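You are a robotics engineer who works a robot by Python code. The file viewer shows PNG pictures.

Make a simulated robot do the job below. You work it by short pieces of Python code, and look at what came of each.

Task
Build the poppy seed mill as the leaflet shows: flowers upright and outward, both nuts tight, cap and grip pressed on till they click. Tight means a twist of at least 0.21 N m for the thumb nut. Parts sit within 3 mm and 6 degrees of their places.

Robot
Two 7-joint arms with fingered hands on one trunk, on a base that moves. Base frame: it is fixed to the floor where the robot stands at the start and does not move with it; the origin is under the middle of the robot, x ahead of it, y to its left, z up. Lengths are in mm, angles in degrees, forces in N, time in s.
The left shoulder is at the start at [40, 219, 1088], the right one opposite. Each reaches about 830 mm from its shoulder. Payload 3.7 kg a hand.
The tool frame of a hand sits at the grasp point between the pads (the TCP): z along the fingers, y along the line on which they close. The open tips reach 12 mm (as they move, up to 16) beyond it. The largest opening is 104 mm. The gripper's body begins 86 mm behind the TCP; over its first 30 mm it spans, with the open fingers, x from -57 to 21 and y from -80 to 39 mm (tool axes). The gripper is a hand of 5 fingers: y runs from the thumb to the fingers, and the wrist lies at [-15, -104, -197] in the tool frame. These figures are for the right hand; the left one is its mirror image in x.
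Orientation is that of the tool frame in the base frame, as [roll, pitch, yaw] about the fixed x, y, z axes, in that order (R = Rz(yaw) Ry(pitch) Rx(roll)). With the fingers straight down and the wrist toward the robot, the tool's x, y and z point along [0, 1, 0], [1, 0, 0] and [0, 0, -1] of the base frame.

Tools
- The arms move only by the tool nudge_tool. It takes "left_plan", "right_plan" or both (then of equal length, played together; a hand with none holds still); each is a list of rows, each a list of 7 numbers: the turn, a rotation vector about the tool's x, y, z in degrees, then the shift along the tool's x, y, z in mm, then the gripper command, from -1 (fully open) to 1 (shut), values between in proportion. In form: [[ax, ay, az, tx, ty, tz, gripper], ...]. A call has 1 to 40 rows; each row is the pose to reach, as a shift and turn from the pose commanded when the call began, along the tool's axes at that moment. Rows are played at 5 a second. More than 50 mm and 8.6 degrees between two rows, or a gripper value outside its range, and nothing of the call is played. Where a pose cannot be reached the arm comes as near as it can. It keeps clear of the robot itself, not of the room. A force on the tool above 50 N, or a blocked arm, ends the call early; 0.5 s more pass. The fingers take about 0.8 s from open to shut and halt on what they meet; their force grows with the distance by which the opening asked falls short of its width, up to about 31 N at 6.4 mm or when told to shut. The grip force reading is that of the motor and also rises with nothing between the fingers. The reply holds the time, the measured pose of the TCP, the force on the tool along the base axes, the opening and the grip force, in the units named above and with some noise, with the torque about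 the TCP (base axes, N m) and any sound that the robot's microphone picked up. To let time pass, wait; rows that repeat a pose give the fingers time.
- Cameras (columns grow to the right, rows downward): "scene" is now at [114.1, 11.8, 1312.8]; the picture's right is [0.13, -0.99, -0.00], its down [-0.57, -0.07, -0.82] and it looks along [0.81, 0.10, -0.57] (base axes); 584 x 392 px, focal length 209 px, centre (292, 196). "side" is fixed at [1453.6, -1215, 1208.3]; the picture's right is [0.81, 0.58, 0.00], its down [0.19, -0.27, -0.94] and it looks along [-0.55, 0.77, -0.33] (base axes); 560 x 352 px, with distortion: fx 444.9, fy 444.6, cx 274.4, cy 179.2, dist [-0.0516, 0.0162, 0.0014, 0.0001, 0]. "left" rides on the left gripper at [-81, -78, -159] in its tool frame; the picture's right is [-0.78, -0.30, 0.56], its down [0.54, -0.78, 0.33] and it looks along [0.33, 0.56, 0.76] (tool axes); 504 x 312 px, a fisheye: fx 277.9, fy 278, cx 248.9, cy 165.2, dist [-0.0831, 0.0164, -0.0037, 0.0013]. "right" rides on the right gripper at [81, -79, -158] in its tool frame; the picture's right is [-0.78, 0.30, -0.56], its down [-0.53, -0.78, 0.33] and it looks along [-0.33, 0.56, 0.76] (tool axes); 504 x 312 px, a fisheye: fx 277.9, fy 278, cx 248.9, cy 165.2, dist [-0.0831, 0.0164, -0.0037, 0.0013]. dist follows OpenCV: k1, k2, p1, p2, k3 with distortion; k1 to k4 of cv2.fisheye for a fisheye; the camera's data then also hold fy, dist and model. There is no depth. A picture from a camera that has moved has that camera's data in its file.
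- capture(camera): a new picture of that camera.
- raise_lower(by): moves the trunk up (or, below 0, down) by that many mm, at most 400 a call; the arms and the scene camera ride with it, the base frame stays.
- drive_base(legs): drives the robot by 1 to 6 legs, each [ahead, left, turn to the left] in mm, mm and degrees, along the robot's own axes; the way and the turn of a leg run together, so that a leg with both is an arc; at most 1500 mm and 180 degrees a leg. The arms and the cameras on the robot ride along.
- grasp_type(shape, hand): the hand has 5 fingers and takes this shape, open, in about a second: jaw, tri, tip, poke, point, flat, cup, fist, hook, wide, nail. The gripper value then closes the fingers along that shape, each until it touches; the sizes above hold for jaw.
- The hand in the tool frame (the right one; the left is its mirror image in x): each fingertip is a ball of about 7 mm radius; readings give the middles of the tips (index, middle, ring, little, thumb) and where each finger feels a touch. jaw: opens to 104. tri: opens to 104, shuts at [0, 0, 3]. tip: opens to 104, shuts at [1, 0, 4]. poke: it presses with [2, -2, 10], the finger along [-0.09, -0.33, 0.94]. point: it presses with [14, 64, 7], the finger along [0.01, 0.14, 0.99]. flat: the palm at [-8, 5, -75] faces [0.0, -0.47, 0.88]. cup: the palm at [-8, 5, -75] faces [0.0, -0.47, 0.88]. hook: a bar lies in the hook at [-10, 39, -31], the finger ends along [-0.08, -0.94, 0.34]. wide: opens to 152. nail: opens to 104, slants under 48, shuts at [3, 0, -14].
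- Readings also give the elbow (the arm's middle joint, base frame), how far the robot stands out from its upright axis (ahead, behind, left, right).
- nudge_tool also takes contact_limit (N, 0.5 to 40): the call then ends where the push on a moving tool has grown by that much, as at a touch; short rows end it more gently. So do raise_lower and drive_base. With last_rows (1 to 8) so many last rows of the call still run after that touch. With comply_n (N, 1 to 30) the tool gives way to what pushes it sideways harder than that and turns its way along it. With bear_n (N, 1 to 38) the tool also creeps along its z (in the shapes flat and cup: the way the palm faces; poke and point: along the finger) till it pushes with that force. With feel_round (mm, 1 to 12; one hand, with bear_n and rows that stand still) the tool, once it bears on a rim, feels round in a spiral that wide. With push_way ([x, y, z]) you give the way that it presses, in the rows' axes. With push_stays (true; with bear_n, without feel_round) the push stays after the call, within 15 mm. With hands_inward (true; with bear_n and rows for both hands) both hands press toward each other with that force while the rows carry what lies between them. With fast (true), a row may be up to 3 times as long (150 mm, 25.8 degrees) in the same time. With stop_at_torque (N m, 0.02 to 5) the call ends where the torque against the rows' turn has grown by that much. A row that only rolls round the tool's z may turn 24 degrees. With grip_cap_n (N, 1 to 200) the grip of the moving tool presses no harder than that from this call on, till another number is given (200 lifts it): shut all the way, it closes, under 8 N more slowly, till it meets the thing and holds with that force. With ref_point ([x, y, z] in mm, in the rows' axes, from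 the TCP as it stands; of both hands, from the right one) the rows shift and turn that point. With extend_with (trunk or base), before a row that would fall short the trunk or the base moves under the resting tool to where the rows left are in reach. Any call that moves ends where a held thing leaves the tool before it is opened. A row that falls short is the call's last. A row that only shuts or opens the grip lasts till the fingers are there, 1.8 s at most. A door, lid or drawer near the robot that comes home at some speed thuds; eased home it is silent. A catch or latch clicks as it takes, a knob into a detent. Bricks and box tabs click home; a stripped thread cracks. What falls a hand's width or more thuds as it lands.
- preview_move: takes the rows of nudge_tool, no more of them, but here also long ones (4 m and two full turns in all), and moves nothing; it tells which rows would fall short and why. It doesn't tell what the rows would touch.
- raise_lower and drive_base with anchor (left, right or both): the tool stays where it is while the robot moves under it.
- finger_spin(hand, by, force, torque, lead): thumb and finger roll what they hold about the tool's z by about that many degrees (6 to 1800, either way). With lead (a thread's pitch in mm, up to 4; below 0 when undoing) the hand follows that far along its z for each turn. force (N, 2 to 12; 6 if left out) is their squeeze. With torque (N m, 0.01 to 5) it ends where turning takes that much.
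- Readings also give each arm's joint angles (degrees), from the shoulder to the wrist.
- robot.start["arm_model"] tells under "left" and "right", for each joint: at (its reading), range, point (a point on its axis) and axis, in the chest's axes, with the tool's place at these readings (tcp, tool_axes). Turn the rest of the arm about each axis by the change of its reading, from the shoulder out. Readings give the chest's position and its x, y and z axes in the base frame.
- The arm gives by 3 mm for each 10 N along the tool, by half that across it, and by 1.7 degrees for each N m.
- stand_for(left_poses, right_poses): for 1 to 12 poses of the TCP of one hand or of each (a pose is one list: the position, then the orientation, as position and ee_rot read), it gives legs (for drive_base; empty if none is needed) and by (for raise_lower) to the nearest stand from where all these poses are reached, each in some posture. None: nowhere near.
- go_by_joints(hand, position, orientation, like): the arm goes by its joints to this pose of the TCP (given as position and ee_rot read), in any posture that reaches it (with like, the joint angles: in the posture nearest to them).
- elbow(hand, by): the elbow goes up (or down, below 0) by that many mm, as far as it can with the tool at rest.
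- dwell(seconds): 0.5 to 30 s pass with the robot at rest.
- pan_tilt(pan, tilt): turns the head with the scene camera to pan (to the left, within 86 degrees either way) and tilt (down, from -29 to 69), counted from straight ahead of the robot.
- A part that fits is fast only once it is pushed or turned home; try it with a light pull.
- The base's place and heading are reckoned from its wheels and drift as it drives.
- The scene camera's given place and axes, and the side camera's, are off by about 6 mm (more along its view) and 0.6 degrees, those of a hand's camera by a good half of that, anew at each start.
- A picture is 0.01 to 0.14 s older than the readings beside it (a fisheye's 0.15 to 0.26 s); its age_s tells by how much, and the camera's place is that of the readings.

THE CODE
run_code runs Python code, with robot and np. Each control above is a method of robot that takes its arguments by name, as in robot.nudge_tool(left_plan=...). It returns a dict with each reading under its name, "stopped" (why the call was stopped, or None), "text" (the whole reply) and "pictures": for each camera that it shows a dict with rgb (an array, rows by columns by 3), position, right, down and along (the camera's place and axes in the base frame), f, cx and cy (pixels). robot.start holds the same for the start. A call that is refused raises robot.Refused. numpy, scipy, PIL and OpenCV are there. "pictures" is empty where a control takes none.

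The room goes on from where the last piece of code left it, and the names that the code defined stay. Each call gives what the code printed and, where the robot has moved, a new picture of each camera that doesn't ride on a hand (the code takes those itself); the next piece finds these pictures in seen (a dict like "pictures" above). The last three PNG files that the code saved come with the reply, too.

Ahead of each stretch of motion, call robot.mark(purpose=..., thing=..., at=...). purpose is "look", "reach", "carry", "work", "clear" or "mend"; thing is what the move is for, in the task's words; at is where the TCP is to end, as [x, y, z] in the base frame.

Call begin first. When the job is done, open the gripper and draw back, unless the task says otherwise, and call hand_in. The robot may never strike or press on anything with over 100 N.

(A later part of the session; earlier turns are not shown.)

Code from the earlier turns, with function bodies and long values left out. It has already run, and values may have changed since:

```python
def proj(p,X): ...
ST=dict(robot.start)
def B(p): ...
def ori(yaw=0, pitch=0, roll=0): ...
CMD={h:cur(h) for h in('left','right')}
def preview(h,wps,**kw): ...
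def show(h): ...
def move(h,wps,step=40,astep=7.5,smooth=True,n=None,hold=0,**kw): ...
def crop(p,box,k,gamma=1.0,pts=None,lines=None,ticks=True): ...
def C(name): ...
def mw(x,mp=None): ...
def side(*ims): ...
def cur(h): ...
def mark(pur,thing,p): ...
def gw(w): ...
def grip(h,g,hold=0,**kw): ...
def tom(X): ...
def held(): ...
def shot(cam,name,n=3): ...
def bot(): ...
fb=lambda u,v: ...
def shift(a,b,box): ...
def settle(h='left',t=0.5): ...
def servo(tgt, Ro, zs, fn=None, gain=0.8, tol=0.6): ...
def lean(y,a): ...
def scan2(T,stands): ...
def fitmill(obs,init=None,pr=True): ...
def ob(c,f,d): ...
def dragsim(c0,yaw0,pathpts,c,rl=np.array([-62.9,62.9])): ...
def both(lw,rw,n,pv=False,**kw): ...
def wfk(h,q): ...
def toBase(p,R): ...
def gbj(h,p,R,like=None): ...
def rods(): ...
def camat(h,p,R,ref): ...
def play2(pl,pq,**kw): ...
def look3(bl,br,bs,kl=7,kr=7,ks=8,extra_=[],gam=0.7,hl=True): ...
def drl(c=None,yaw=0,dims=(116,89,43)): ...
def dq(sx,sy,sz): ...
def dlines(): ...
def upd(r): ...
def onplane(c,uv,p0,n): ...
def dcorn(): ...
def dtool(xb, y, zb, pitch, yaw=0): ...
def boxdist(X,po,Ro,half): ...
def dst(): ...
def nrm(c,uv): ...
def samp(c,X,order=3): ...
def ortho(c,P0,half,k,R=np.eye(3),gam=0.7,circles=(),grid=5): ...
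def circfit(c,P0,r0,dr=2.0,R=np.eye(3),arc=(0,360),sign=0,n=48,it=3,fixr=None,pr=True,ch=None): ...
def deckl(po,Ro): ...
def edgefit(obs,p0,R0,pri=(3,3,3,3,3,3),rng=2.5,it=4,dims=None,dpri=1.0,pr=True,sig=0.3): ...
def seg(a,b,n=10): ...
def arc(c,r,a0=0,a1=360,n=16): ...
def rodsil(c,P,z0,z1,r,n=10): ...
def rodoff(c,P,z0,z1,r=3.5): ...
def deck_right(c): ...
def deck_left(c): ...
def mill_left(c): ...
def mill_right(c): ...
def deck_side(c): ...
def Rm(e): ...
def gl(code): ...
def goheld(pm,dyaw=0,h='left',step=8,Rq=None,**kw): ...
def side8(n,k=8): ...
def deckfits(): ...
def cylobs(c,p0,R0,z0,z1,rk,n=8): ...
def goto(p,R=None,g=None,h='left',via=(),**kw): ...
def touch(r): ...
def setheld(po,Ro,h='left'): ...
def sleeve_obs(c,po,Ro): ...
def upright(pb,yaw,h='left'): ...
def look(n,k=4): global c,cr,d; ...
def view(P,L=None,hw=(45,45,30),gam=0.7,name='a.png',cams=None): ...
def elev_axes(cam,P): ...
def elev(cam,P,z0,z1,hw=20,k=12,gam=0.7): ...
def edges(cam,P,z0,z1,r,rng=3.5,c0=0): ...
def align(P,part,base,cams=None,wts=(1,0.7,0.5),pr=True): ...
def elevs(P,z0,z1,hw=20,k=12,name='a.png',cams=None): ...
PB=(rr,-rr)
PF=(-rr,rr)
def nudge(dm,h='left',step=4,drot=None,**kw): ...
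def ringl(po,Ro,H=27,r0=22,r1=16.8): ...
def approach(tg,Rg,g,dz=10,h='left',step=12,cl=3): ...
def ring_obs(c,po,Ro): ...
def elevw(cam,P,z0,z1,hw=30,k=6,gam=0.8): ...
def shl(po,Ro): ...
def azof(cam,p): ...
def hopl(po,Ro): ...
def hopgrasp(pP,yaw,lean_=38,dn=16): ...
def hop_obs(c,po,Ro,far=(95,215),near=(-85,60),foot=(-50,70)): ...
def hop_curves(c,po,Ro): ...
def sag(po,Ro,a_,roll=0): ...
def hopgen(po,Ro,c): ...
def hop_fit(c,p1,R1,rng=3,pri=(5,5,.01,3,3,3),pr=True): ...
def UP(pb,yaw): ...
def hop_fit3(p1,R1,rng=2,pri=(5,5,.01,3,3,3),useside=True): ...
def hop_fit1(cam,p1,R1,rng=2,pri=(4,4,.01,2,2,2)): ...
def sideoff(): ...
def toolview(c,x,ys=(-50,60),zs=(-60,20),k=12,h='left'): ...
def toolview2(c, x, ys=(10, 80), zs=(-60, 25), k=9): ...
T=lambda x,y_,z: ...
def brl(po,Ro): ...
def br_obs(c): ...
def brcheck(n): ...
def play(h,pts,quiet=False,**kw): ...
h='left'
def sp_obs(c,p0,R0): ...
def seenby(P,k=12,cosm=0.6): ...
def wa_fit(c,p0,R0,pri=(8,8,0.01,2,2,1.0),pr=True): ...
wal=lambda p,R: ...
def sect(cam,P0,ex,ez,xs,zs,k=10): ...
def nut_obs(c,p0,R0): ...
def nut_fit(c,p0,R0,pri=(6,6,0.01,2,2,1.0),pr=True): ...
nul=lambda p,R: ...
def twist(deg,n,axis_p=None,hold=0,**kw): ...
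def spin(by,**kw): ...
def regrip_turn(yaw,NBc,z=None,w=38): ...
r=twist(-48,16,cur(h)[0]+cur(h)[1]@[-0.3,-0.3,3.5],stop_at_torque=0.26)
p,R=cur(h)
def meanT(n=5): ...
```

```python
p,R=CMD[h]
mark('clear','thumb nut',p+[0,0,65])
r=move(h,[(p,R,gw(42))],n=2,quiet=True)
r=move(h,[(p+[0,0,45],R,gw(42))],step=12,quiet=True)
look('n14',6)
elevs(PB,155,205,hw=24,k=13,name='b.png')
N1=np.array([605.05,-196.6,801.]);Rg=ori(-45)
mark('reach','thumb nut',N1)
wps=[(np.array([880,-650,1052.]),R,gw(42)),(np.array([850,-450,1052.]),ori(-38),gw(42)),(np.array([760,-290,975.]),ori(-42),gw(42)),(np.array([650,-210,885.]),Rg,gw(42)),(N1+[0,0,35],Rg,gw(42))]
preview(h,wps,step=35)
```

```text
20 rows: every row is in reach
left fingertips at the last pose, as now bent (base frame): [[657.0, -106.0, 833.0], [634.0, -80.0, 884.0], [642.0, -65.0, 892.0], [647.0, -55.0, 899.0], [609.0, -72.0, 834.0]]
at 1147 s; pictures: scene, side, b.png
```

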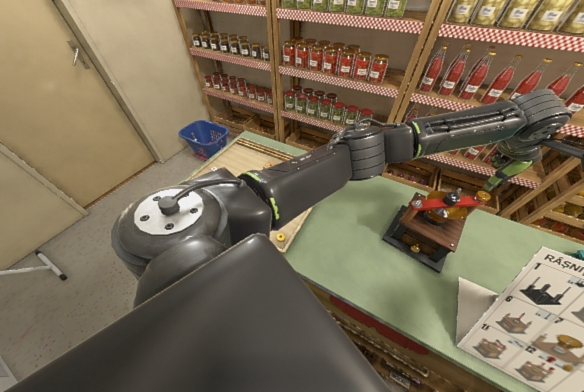

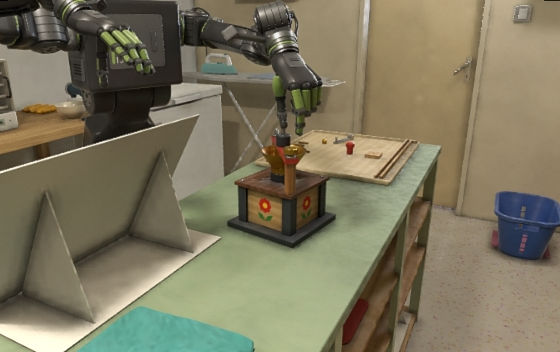

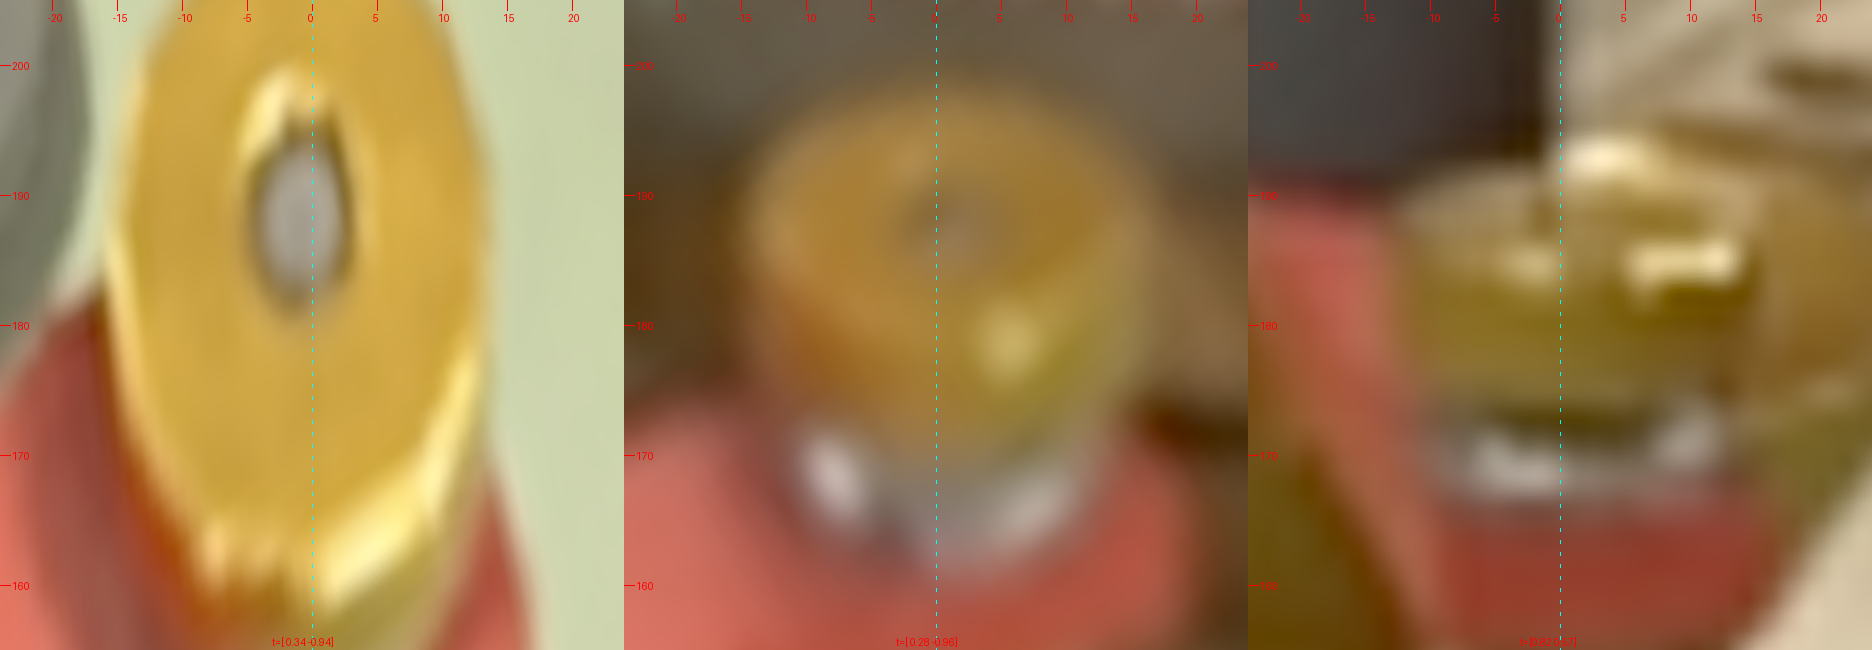

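```python
r=move(h,wps,step=35)
c=shot('left','Ln15',4)
p,R=cur(h);ft=np.array(ST['left_fingertips']);print(ft[[0,4]])
Pn,rn=circfit(c,N1,4.4,dr=3);Pn,rn=circfit(c,Pn,4.4,dr=2)
pn,Rn,dn=nut_fit(c,Pn,np.eye(3),pri=(1,1,0.01,2,2,0.1));print(pn)
u,v=proj(c,Pn)
crop(c,(u-90,v-90,u+60,v+60),6,0.7,lines=nul(pn,Rn),pts=[p+R@ft[0],p+R@ft[4]]).save('a.png')
```

```text
left t 1153.8 pos [ 608.6 -192.9  837.6] err [3.5 3.7 1.6] rot err [ 0.2  0.  -0.6] F [-0.1  0.1  0.6] T [-0.01  0.02 -0.02] w 41.1 gf 0.0 q [52.4, 105.3, -104.3, 132.2, 17.7, -15.3, 51.8]
[[  0.6  29.1   3.4]
 [ -0.4 -29.    3.1]]
circle [ 604.81 -196.96  801.  ] r 4.36 rms 0.20
circle [ 604.81 -196.96  801.  ] r 4.35 rms 0.20
edgefit [-0.14 -2.21 -0.    0.11 -0.12 -0.  ] dims [14.21  4.35  9.89] sd [0.92 1.39 0.01 0.13 0.11 0.1  0.1  0.09 0.3 ] mean res [-0.06, 0.17, -0.22, -0.02]
[ 604.91583508 -197.08083961  800.99917611]
at 1154 s; pictures: scene, side, a.png
```

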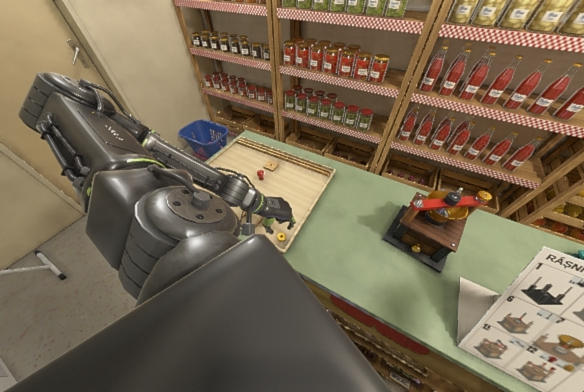

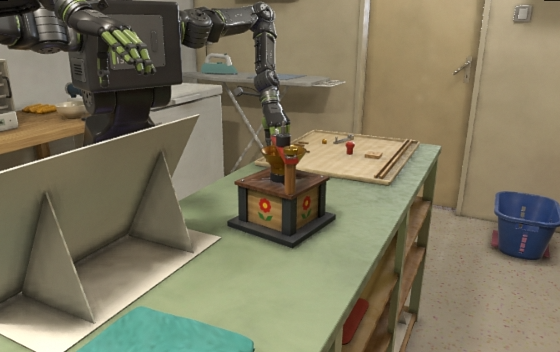

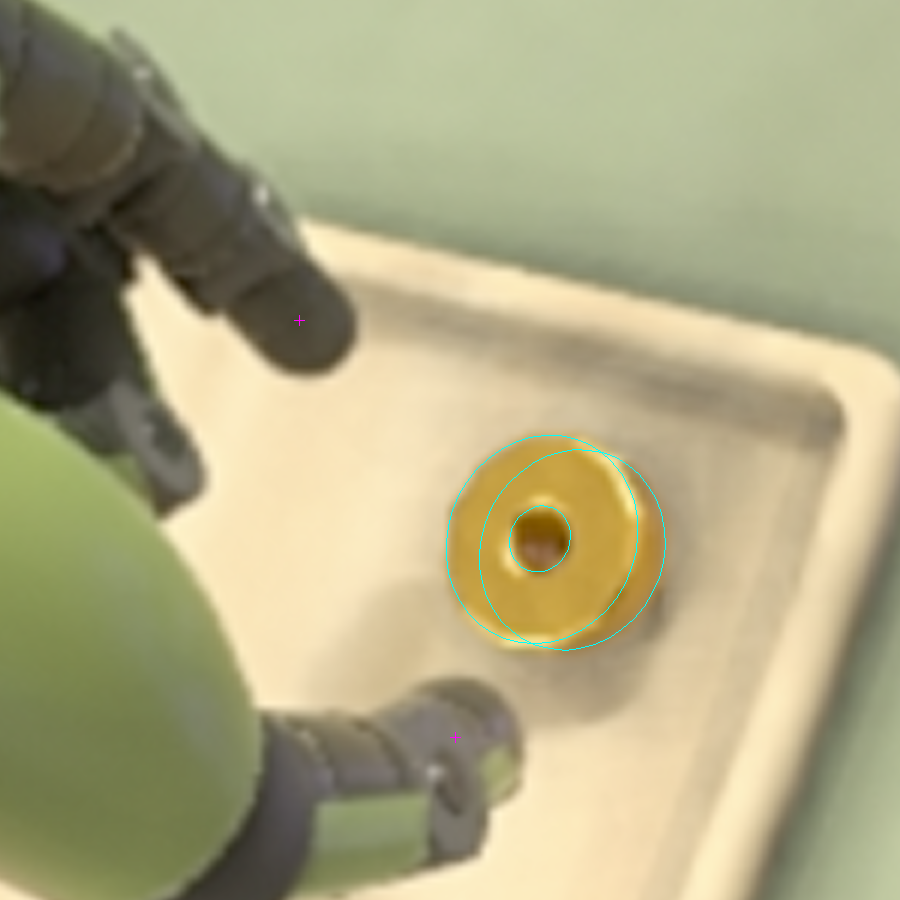

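```python
tg=np.array([pn[0],pn[1],799.3])-Rg@[-0.2,-0.5,0]
r=approach(tg,Rg,gw(40),dz=14,cl=2);touch(r)
c=shot('left','Ln16',4)
p,R=cur(h);ft=np.array(ST['left_fingertips'])
pn,Rn,dn=nut_fit(c,pn,np.eye(3),pri=(1,1,0.01,2,2,0.1));print(pn,R.T@(pn-p))
u,v=proj(c,pn)
crop(c,(u-70,v-70,u+60,v+60),7,0.7,lines=nul(pn,Rn),pts=[p+R@ft[0],p+R@ft[4]]).save('a.png')
```

```text
miss [-0.8 -0.8 -1.4]
left t 1159.0 pos [ 607.  -198.2  798.5] err [ 4.4  2.2 -0.5] rot err [-0.1 -0.1 -0.5] F [-0.   0.3  0.3] T [ 0.01 -0.01 -0.04] w 41.0 gf 0.1 q [65.9, 99.8, -122.5, 127.8, -0.9, -16.4, 67.7]
[] [[0.3, 27.2, 3.7], [8.6, -3.7, -47.0], [-0.1, -28.3, 2.9]]
edgefit [-0.19 -0.98 -0.    0.21  1.12 -0.  ] dims [14.35  4.33  9.69] sd [0.84 0.96 0.01 0.13 0.09 0.1  0.11 0.09 0.36] mean res [-0.0, 0.1, -0.11, -0.01]
[ 605.12603776 -195.96285994  800.99885065] [-0.08870968 -0.85457417 -0.75099256]
at 1159 s; pictures: scene, side, a.png
```

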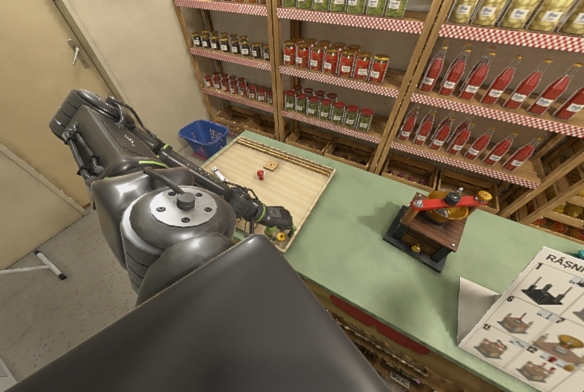

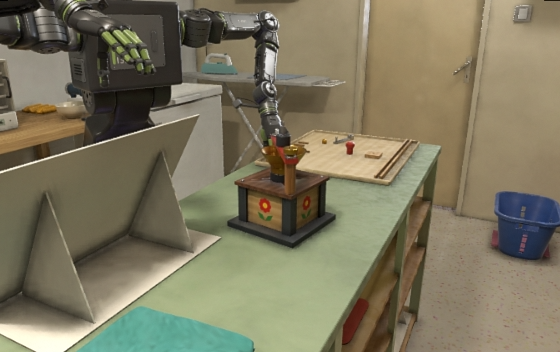

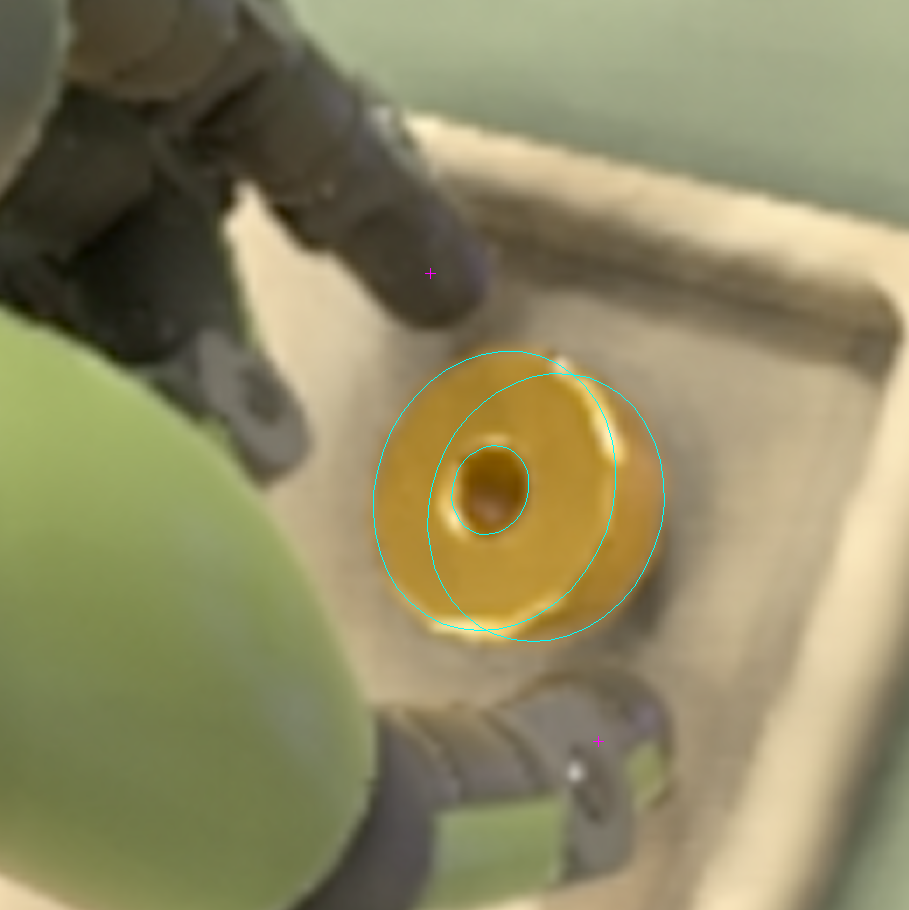

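```python
r=grip(h,1,grip_cap_n=6);touch(r)
c=shot('left','Ln17',4);p,R=cur(h)
pn,Rn,dn=nut_fit(c,pn,np.eye(3),pri=(1,1,0.01,2,2,0.3));setheld(pn,np.eye(3))
pt,Rt=upright(mw([PF[0],PF[1],212]),-5)
mark('carry','thumb nut',pt-[0,0,18])
p,R=CMD[h]
wps=[(p+[3,0,45],R,1),(np.array([690,-240,925.]),ori(-35),1),(np.array([770,-380,1015.]),ori(-12),1),(np.array([pt[0],pt[1]+30,1026.]),Rt,1),(pt+[0,0,10],Rt,1),(pt,Rt,1)]
if 18<ST['left_grip_width']<28:
    r=move(h,wps,step=30);touch(r)
    look('n18');ph,Rh=held();print(tom(ph))
    pn,Rn,dn=nut_fit(c,ph,Rh,pri=(6,6,0.01,2,2,0.7));print(tom(pn),Rn[:,2])
    elevs(PF,160,230,hw=24,k=11,name='b.png')
```

```text
left t 1162.9 pos [ 606.  -196.6  800.4] err [3.4 3.9 1.4] rot err [ 0.1 -0.  -0.5] F [-0.7  0.4 -0.1] T [0.   0.01 0.  ] w 28.1 gf 5.9 q [66.0, 99.9, -122.7, 127.8, -1.1, -16.4, 67.8]
['left_touch: [[-0.3, 15.4, 3.6], -, -, -, [0.6, -15.1, 3.1]]'] [[-0.1, 19.4, 4.0], [8.7, -3.6, -53.4], [-0.2, -19.8, 3.0]]
edgefit [-0.02 -2.99  0.    1.37 -1.02  0.01] dims [14.05  4.18 10.09] sd [0.88 1.31 0.01 0.25 0.09 0.3  0.1  0.09 0.27] mean res [-0.07, 0.11, -0.04, 0.02]
held [ 0.15  0.72 -0.66] axis in tool [-0.002  0.002 -1.   ]
at 1163 s; pictures: scene, side
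```

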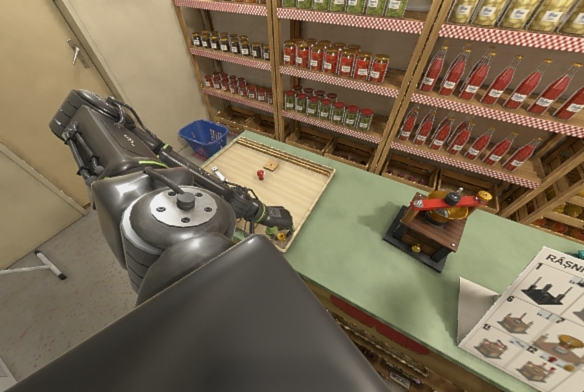

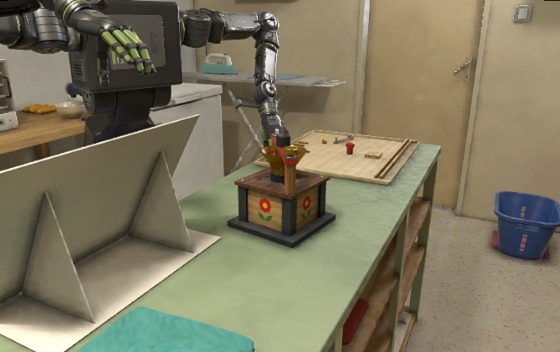

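```python
r=move(h,wps,step=30);touch(r)
look('n18');ph,Rh=held();print(tom(ph))
pn,Rn,dn=nut_fit(c,ph,Rh,pri=(6,6,0.01,2,2,0.7));print(tom(pn),Rn[:,2])
elevs(PF,160,230,hw=24,k=11,name='b.png')
view(mw([PF[0],PF[1],195]),nul(pn,Rn),hw=(45,30,18))
```

```text
left t 1169.2 pos [ 783.7 -520.4 1007.8] err [-0.1  1.3  0.7] rot err [ 0.1 -0.2 -0.6] F [-0.3  0.4  0.4] T [ 0.04 -0.03  0.01] w 28.6 gf 6.8 q [72.9, 31.2, -68.6, 103.8, 40.5, -99.6, 77.4]
['left_touch: [[-1.8, 15.9, 3.5], -, -, -, [1.2, -13.6, 3.5]]'] [[0.3, 19.3, 2.7], [7.8, -3.8, -58.5], [-0.2, -19.8, 3.0]]
[-62.94712688  64.16084189 212.74305731]
edgefit [-2.05 -2.84  0.    0.12  0.08 -0.02] dims [13.85  4.23 10.99] sd [1.4  1.5  0.01 0.51 0.11 0.68 0.11 0.11 0.56] mean res [-0.05, 0.15, 0.09, -0.01]
[-62.93490967  64.3039036  212.71994789] [-0.06435921 -0.00403337  0.99791865]
at 1170 s; pictures: scene, side, b.png, a.png
```

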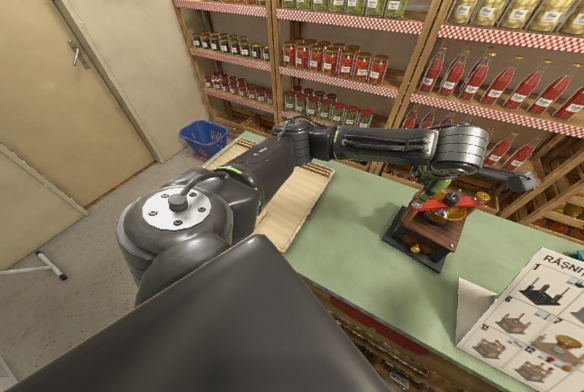

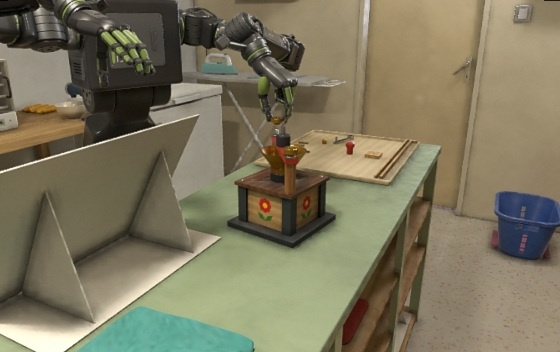

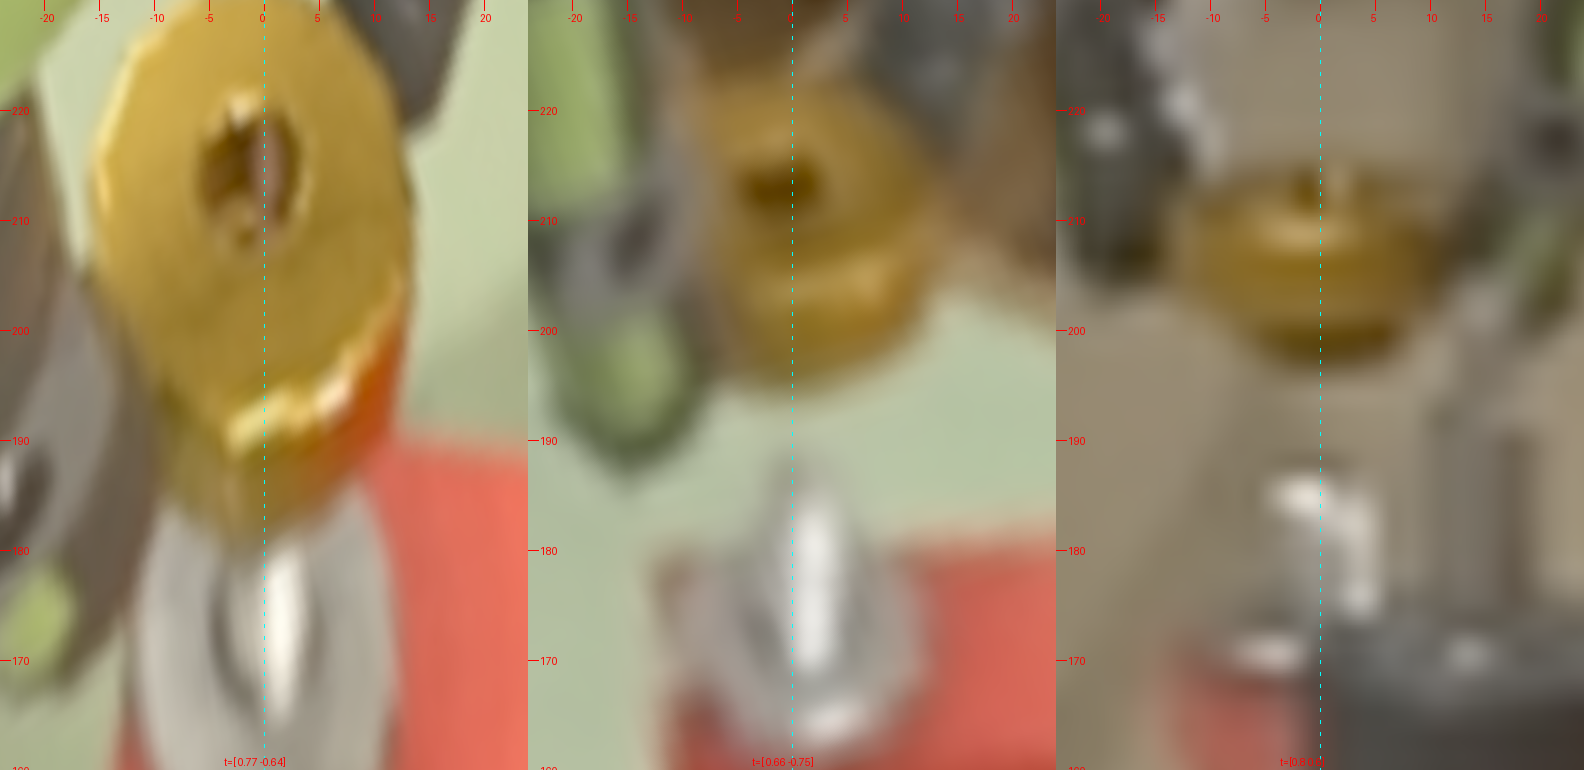

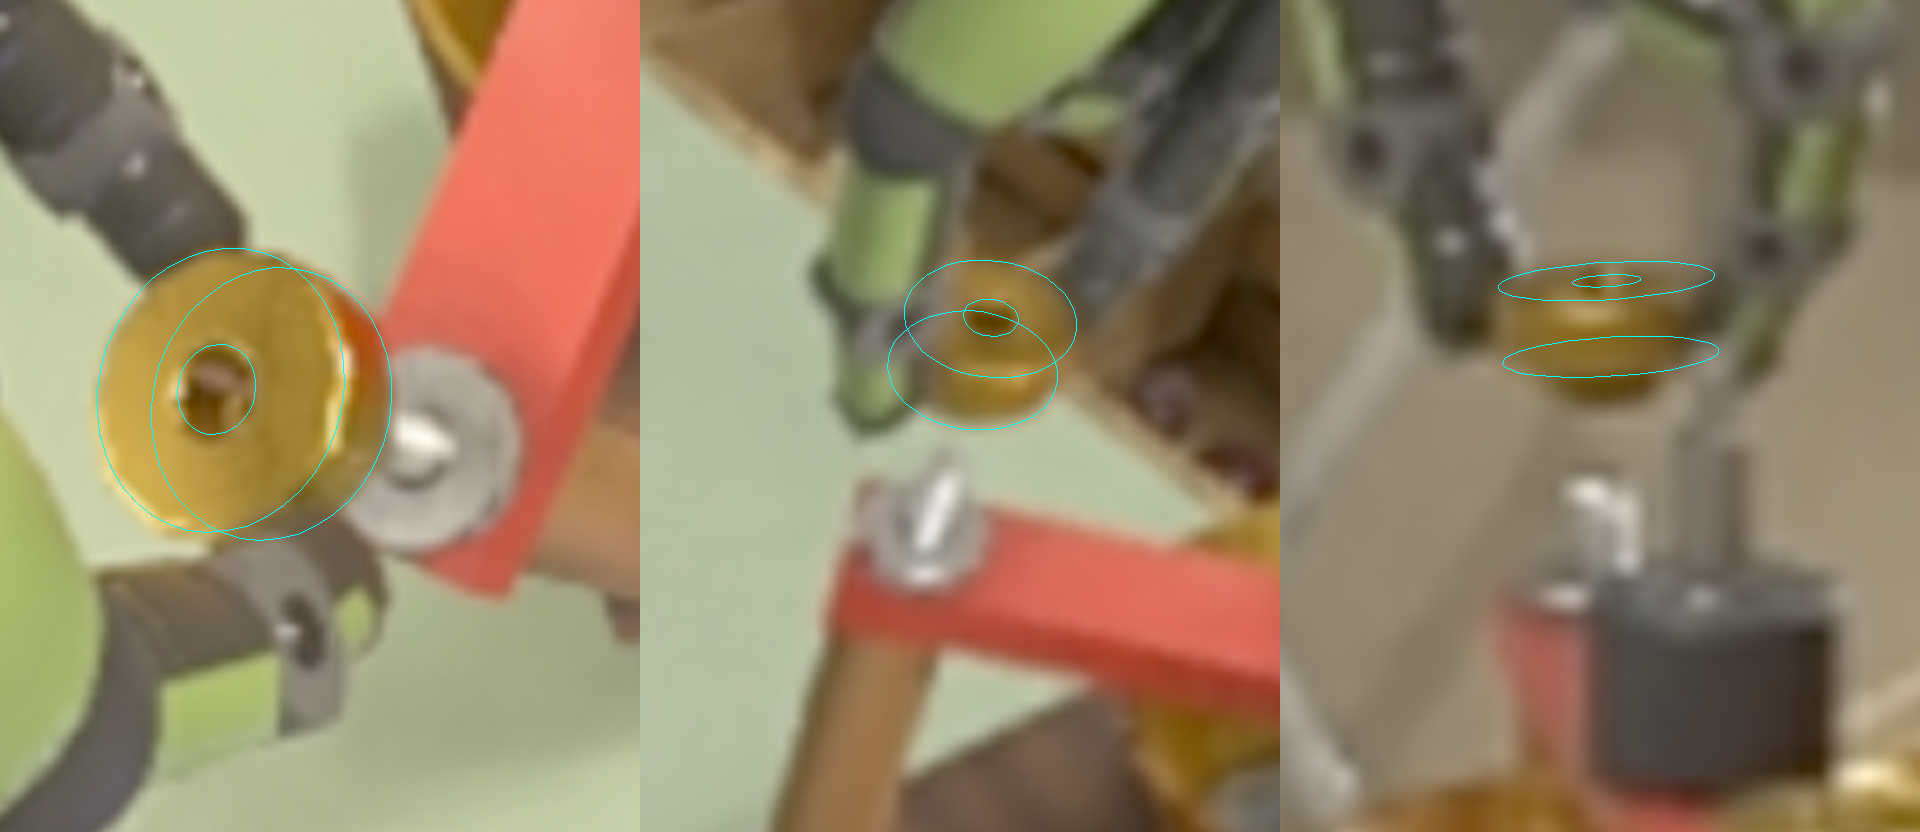

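```python
r=nudge([0.6,-1.0,-8.5],step=2.5,contact_limit=2)
look('n19');ph,Rh=held();print(tom(ph))
elevs(PF,160,225,hw=24,k=12,name='b.png')
```

```text
left t 1174.2 pos [ 785.1 -521.4  998.5] err [ 0.9  1.5 -0.1] rot err [ 0.  -0.2 -0.5] F [-0.5  0.9 -0.7] T [ 0.01  0.02 -0.02] w 28.6 gf 6.4 q [71.9, 31.4, -69.0, 103.7, 39.5, -98.6, 77.7]
[-61.62523885  63.5562313  203.30237534]
at 1175 s; pictures: scene, side, b.png
```

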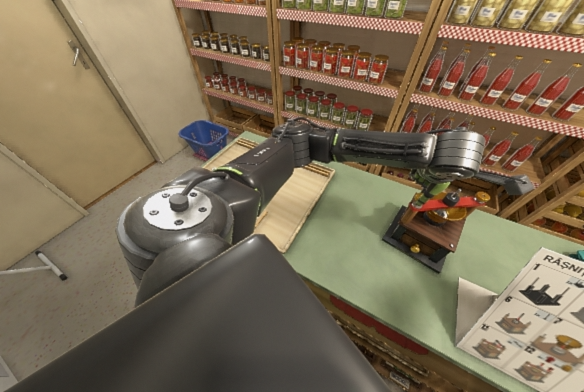

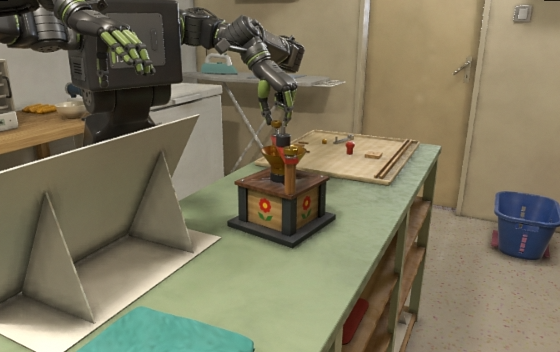

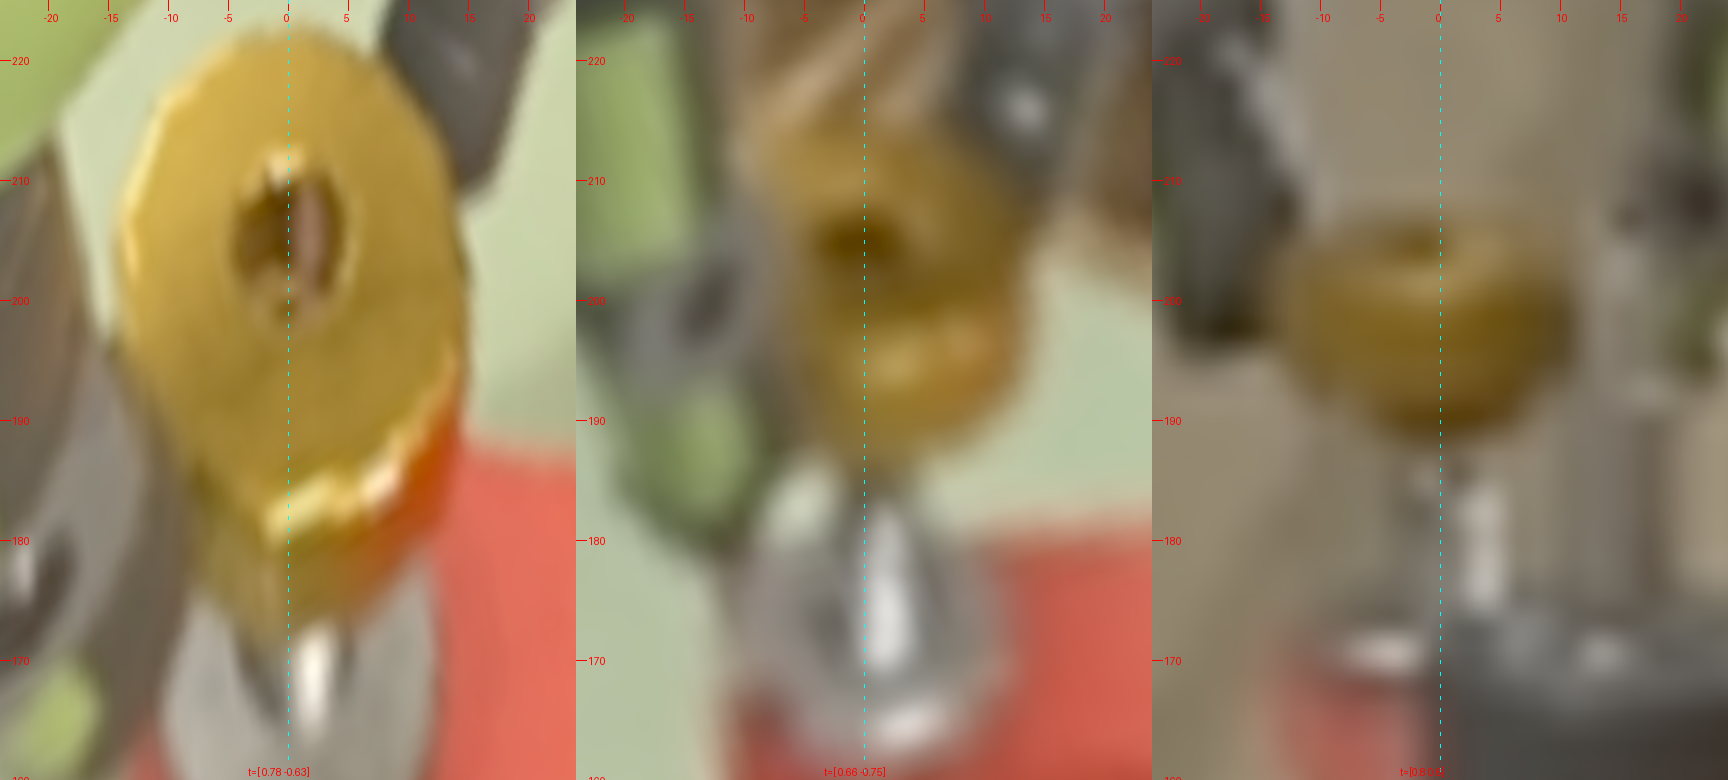

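```python
r=nudge([0.6,-0.3,-13],step=1.5,contact_limit=2.5);touch(r)
look('n20');ph,Rh=held();print(tom(ph))
elevs(PF,160,225,hw=24,k=12,name='b.png')
```

```text
left t 1179.6 pos [ 784.5 -521.8  986.9] err [-0.2  1.5  1.3] rot err [-0.  -0.2 -0.5] F [-1.   1.1  0. ] T [ 0.03 -0.    0.04] w 28.5 gf 5.9 q [70.7, 31.2, -69.6, 103.3, 38.3, -97.5, 78.1]
['left_touch: [[-1.6, 14.7, 2.5], -, -, -, [1.4, -15.1, 3.8]]'] [[0.4, 19.6, 3.1], [7.8, -3.8, -58.5], [-0.2, -19.8, 3.0]]
[-62.20754637  62.98503586 191.71847703]
at 1181 s; pictures: scene, side, b.png
```

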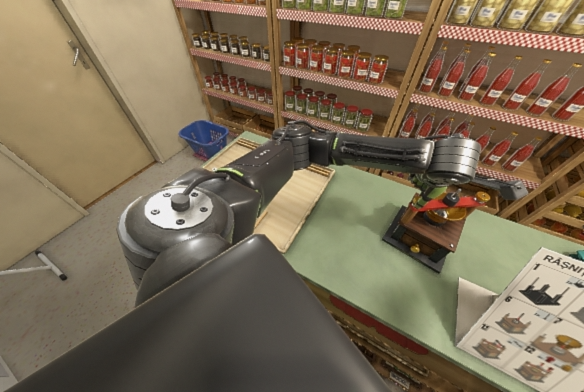

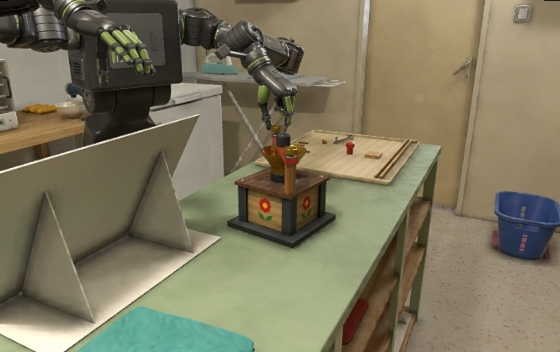

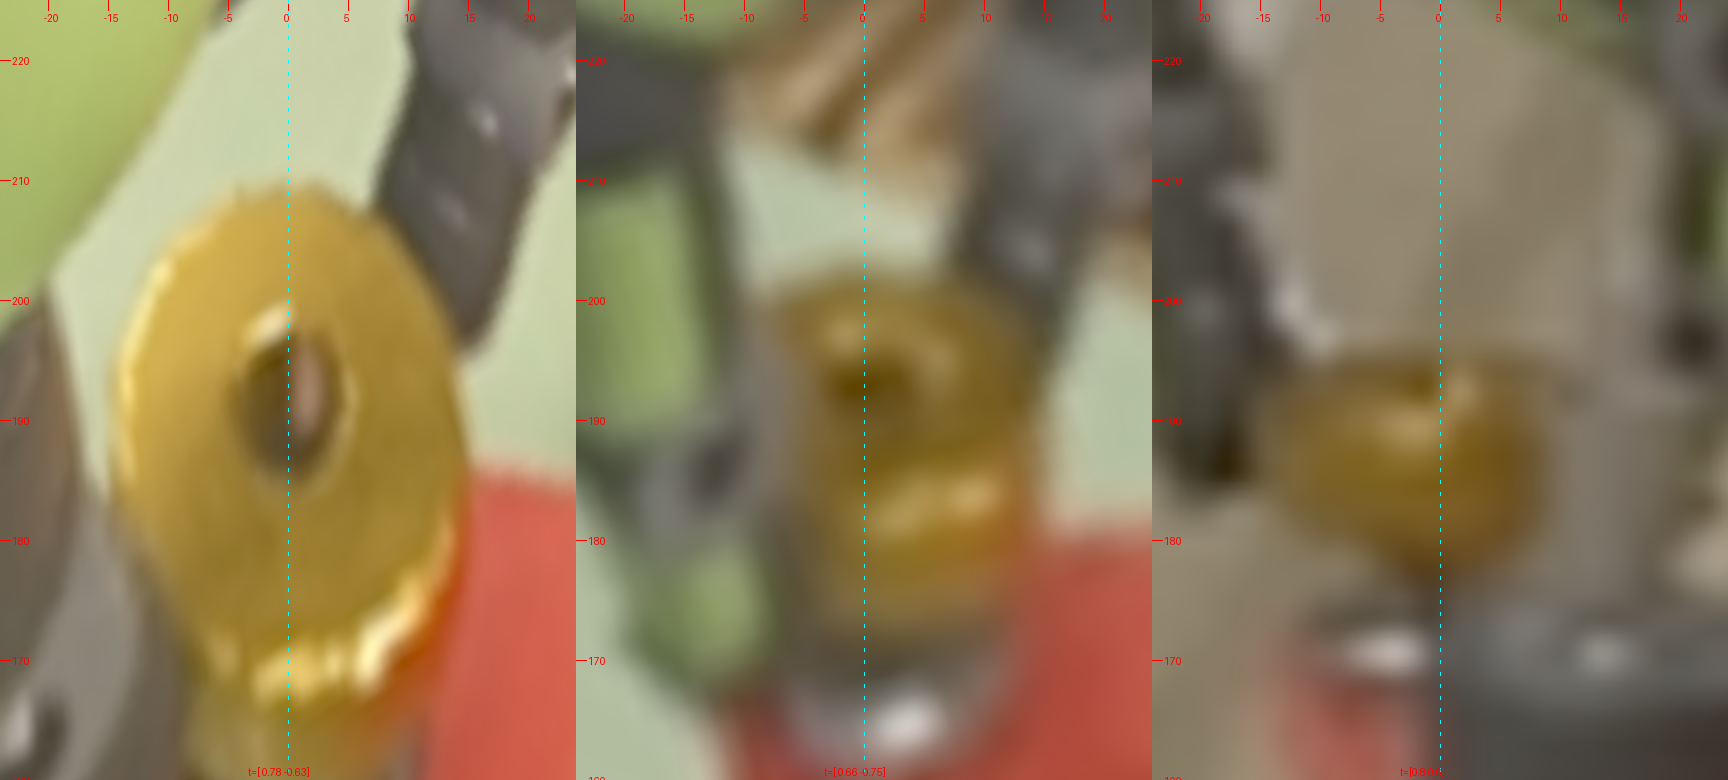

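```python
mark('work','thumb nut',cur(h)[0]-[0,0,6])
r=twist(-25,6,cur(h)[0]+cur(h)[1]@[0,0,3.5],bear_n=3);touch(r)
look('n21');ph,Rh=held();print(tom(ph))
elevs(PF,160,225,hw=24,k=12,name='b.png')
```

```text
left t 1182.4 pos [ 786.5 -521.8  987.8] err [0. 0. 0.] rot err [0. 0. 0.] F [-0.8  1.1  3.8] T [-0.03  0.    0.03] w 28.6 gf 6.4 q [69.6, 38.1, -67.8, 104.8, 46.5, -80.5, 53.9]
['left_touch: [[-2.4, 14.9, 3.4], -, -, -, [1.1, -15.0, 2.4]]'] [[0.4, 19.6, 3.1], [7.8, -3.8, -58.5], [-0.2, -19.8, 3.0]]
[-60.18469513  63.01824655 192.72039605]
at 1184 s; pictures: scene, side, b.png
```

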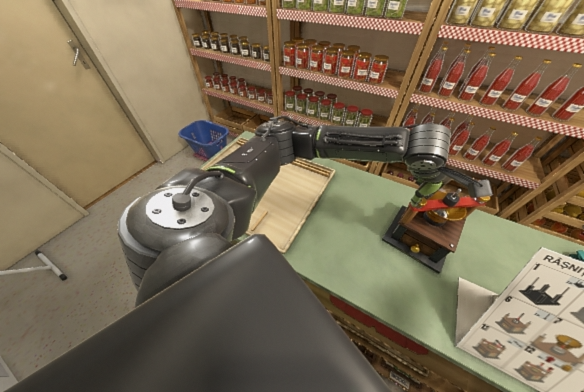

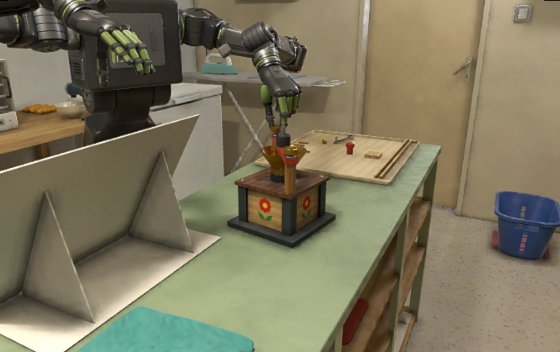

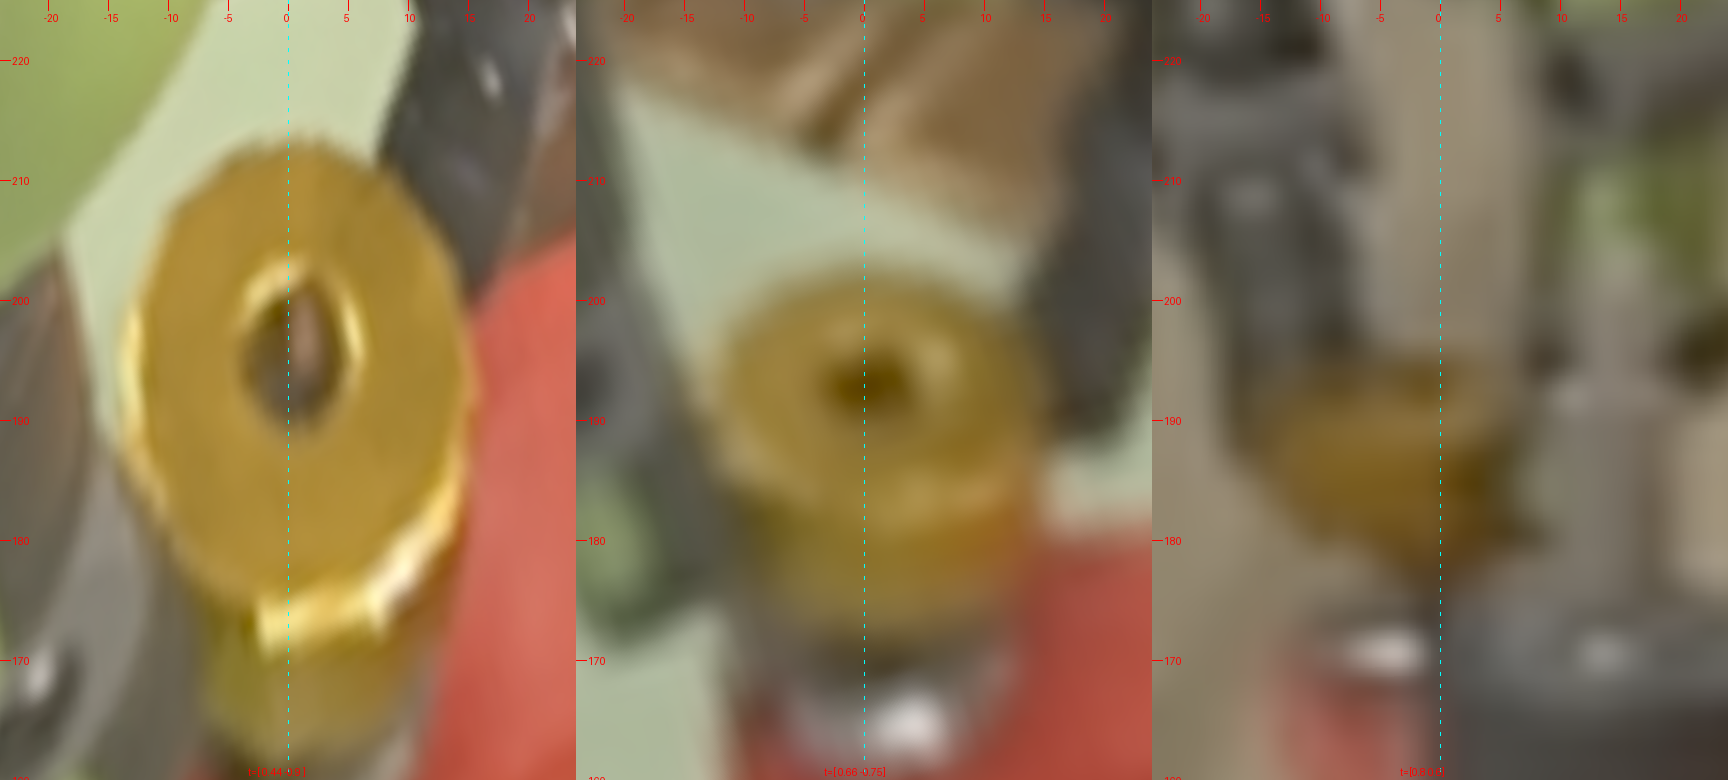

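```python
p,R=CMD[h]
r=play(h,[(p+[0,0,0.5],R,1)],grip_cap_n=14,quiet=True)
r=spin(1000,lead=2.0,torque=0.27);print(r['stopped'])
look('n22');p,R=cur(h);print(np.degrees(np.arctan2(R[1,1],R[0,1])),R[:,2])
elevs(PF,160,225,hw=24,k=12,name='b.png')
```

```text
left t 1237.9 pos [ 786.3 -522.7  982.2] err [0. 0. 0.] rot err [0. 0. 0.] F [-0.2 -0.5  0.5] T [-0.03 -0.01  0.02] w 34.2 gf 0.0 q [69.0, 38.1, -68.0, 104.7, 46.0, -80.0, 54.0]
['trunk travel left (down, up): [-444.0, 27.0]', 'robot x, y, heading: [308.7, -383.9, -13.1]', 'stands out: [591.0, 309.0, 472.0, 576.0]', 'head pan, tilt: [51.9, 49.9]', 'fingers rolled: 997.0', 'strokes: 26']
None
-30.47821198198395 [ 1.76576868e-03 -3.51315775e-04 -9.99998379e-01]
at 1239 s; pictures: scene, side, b.png
```

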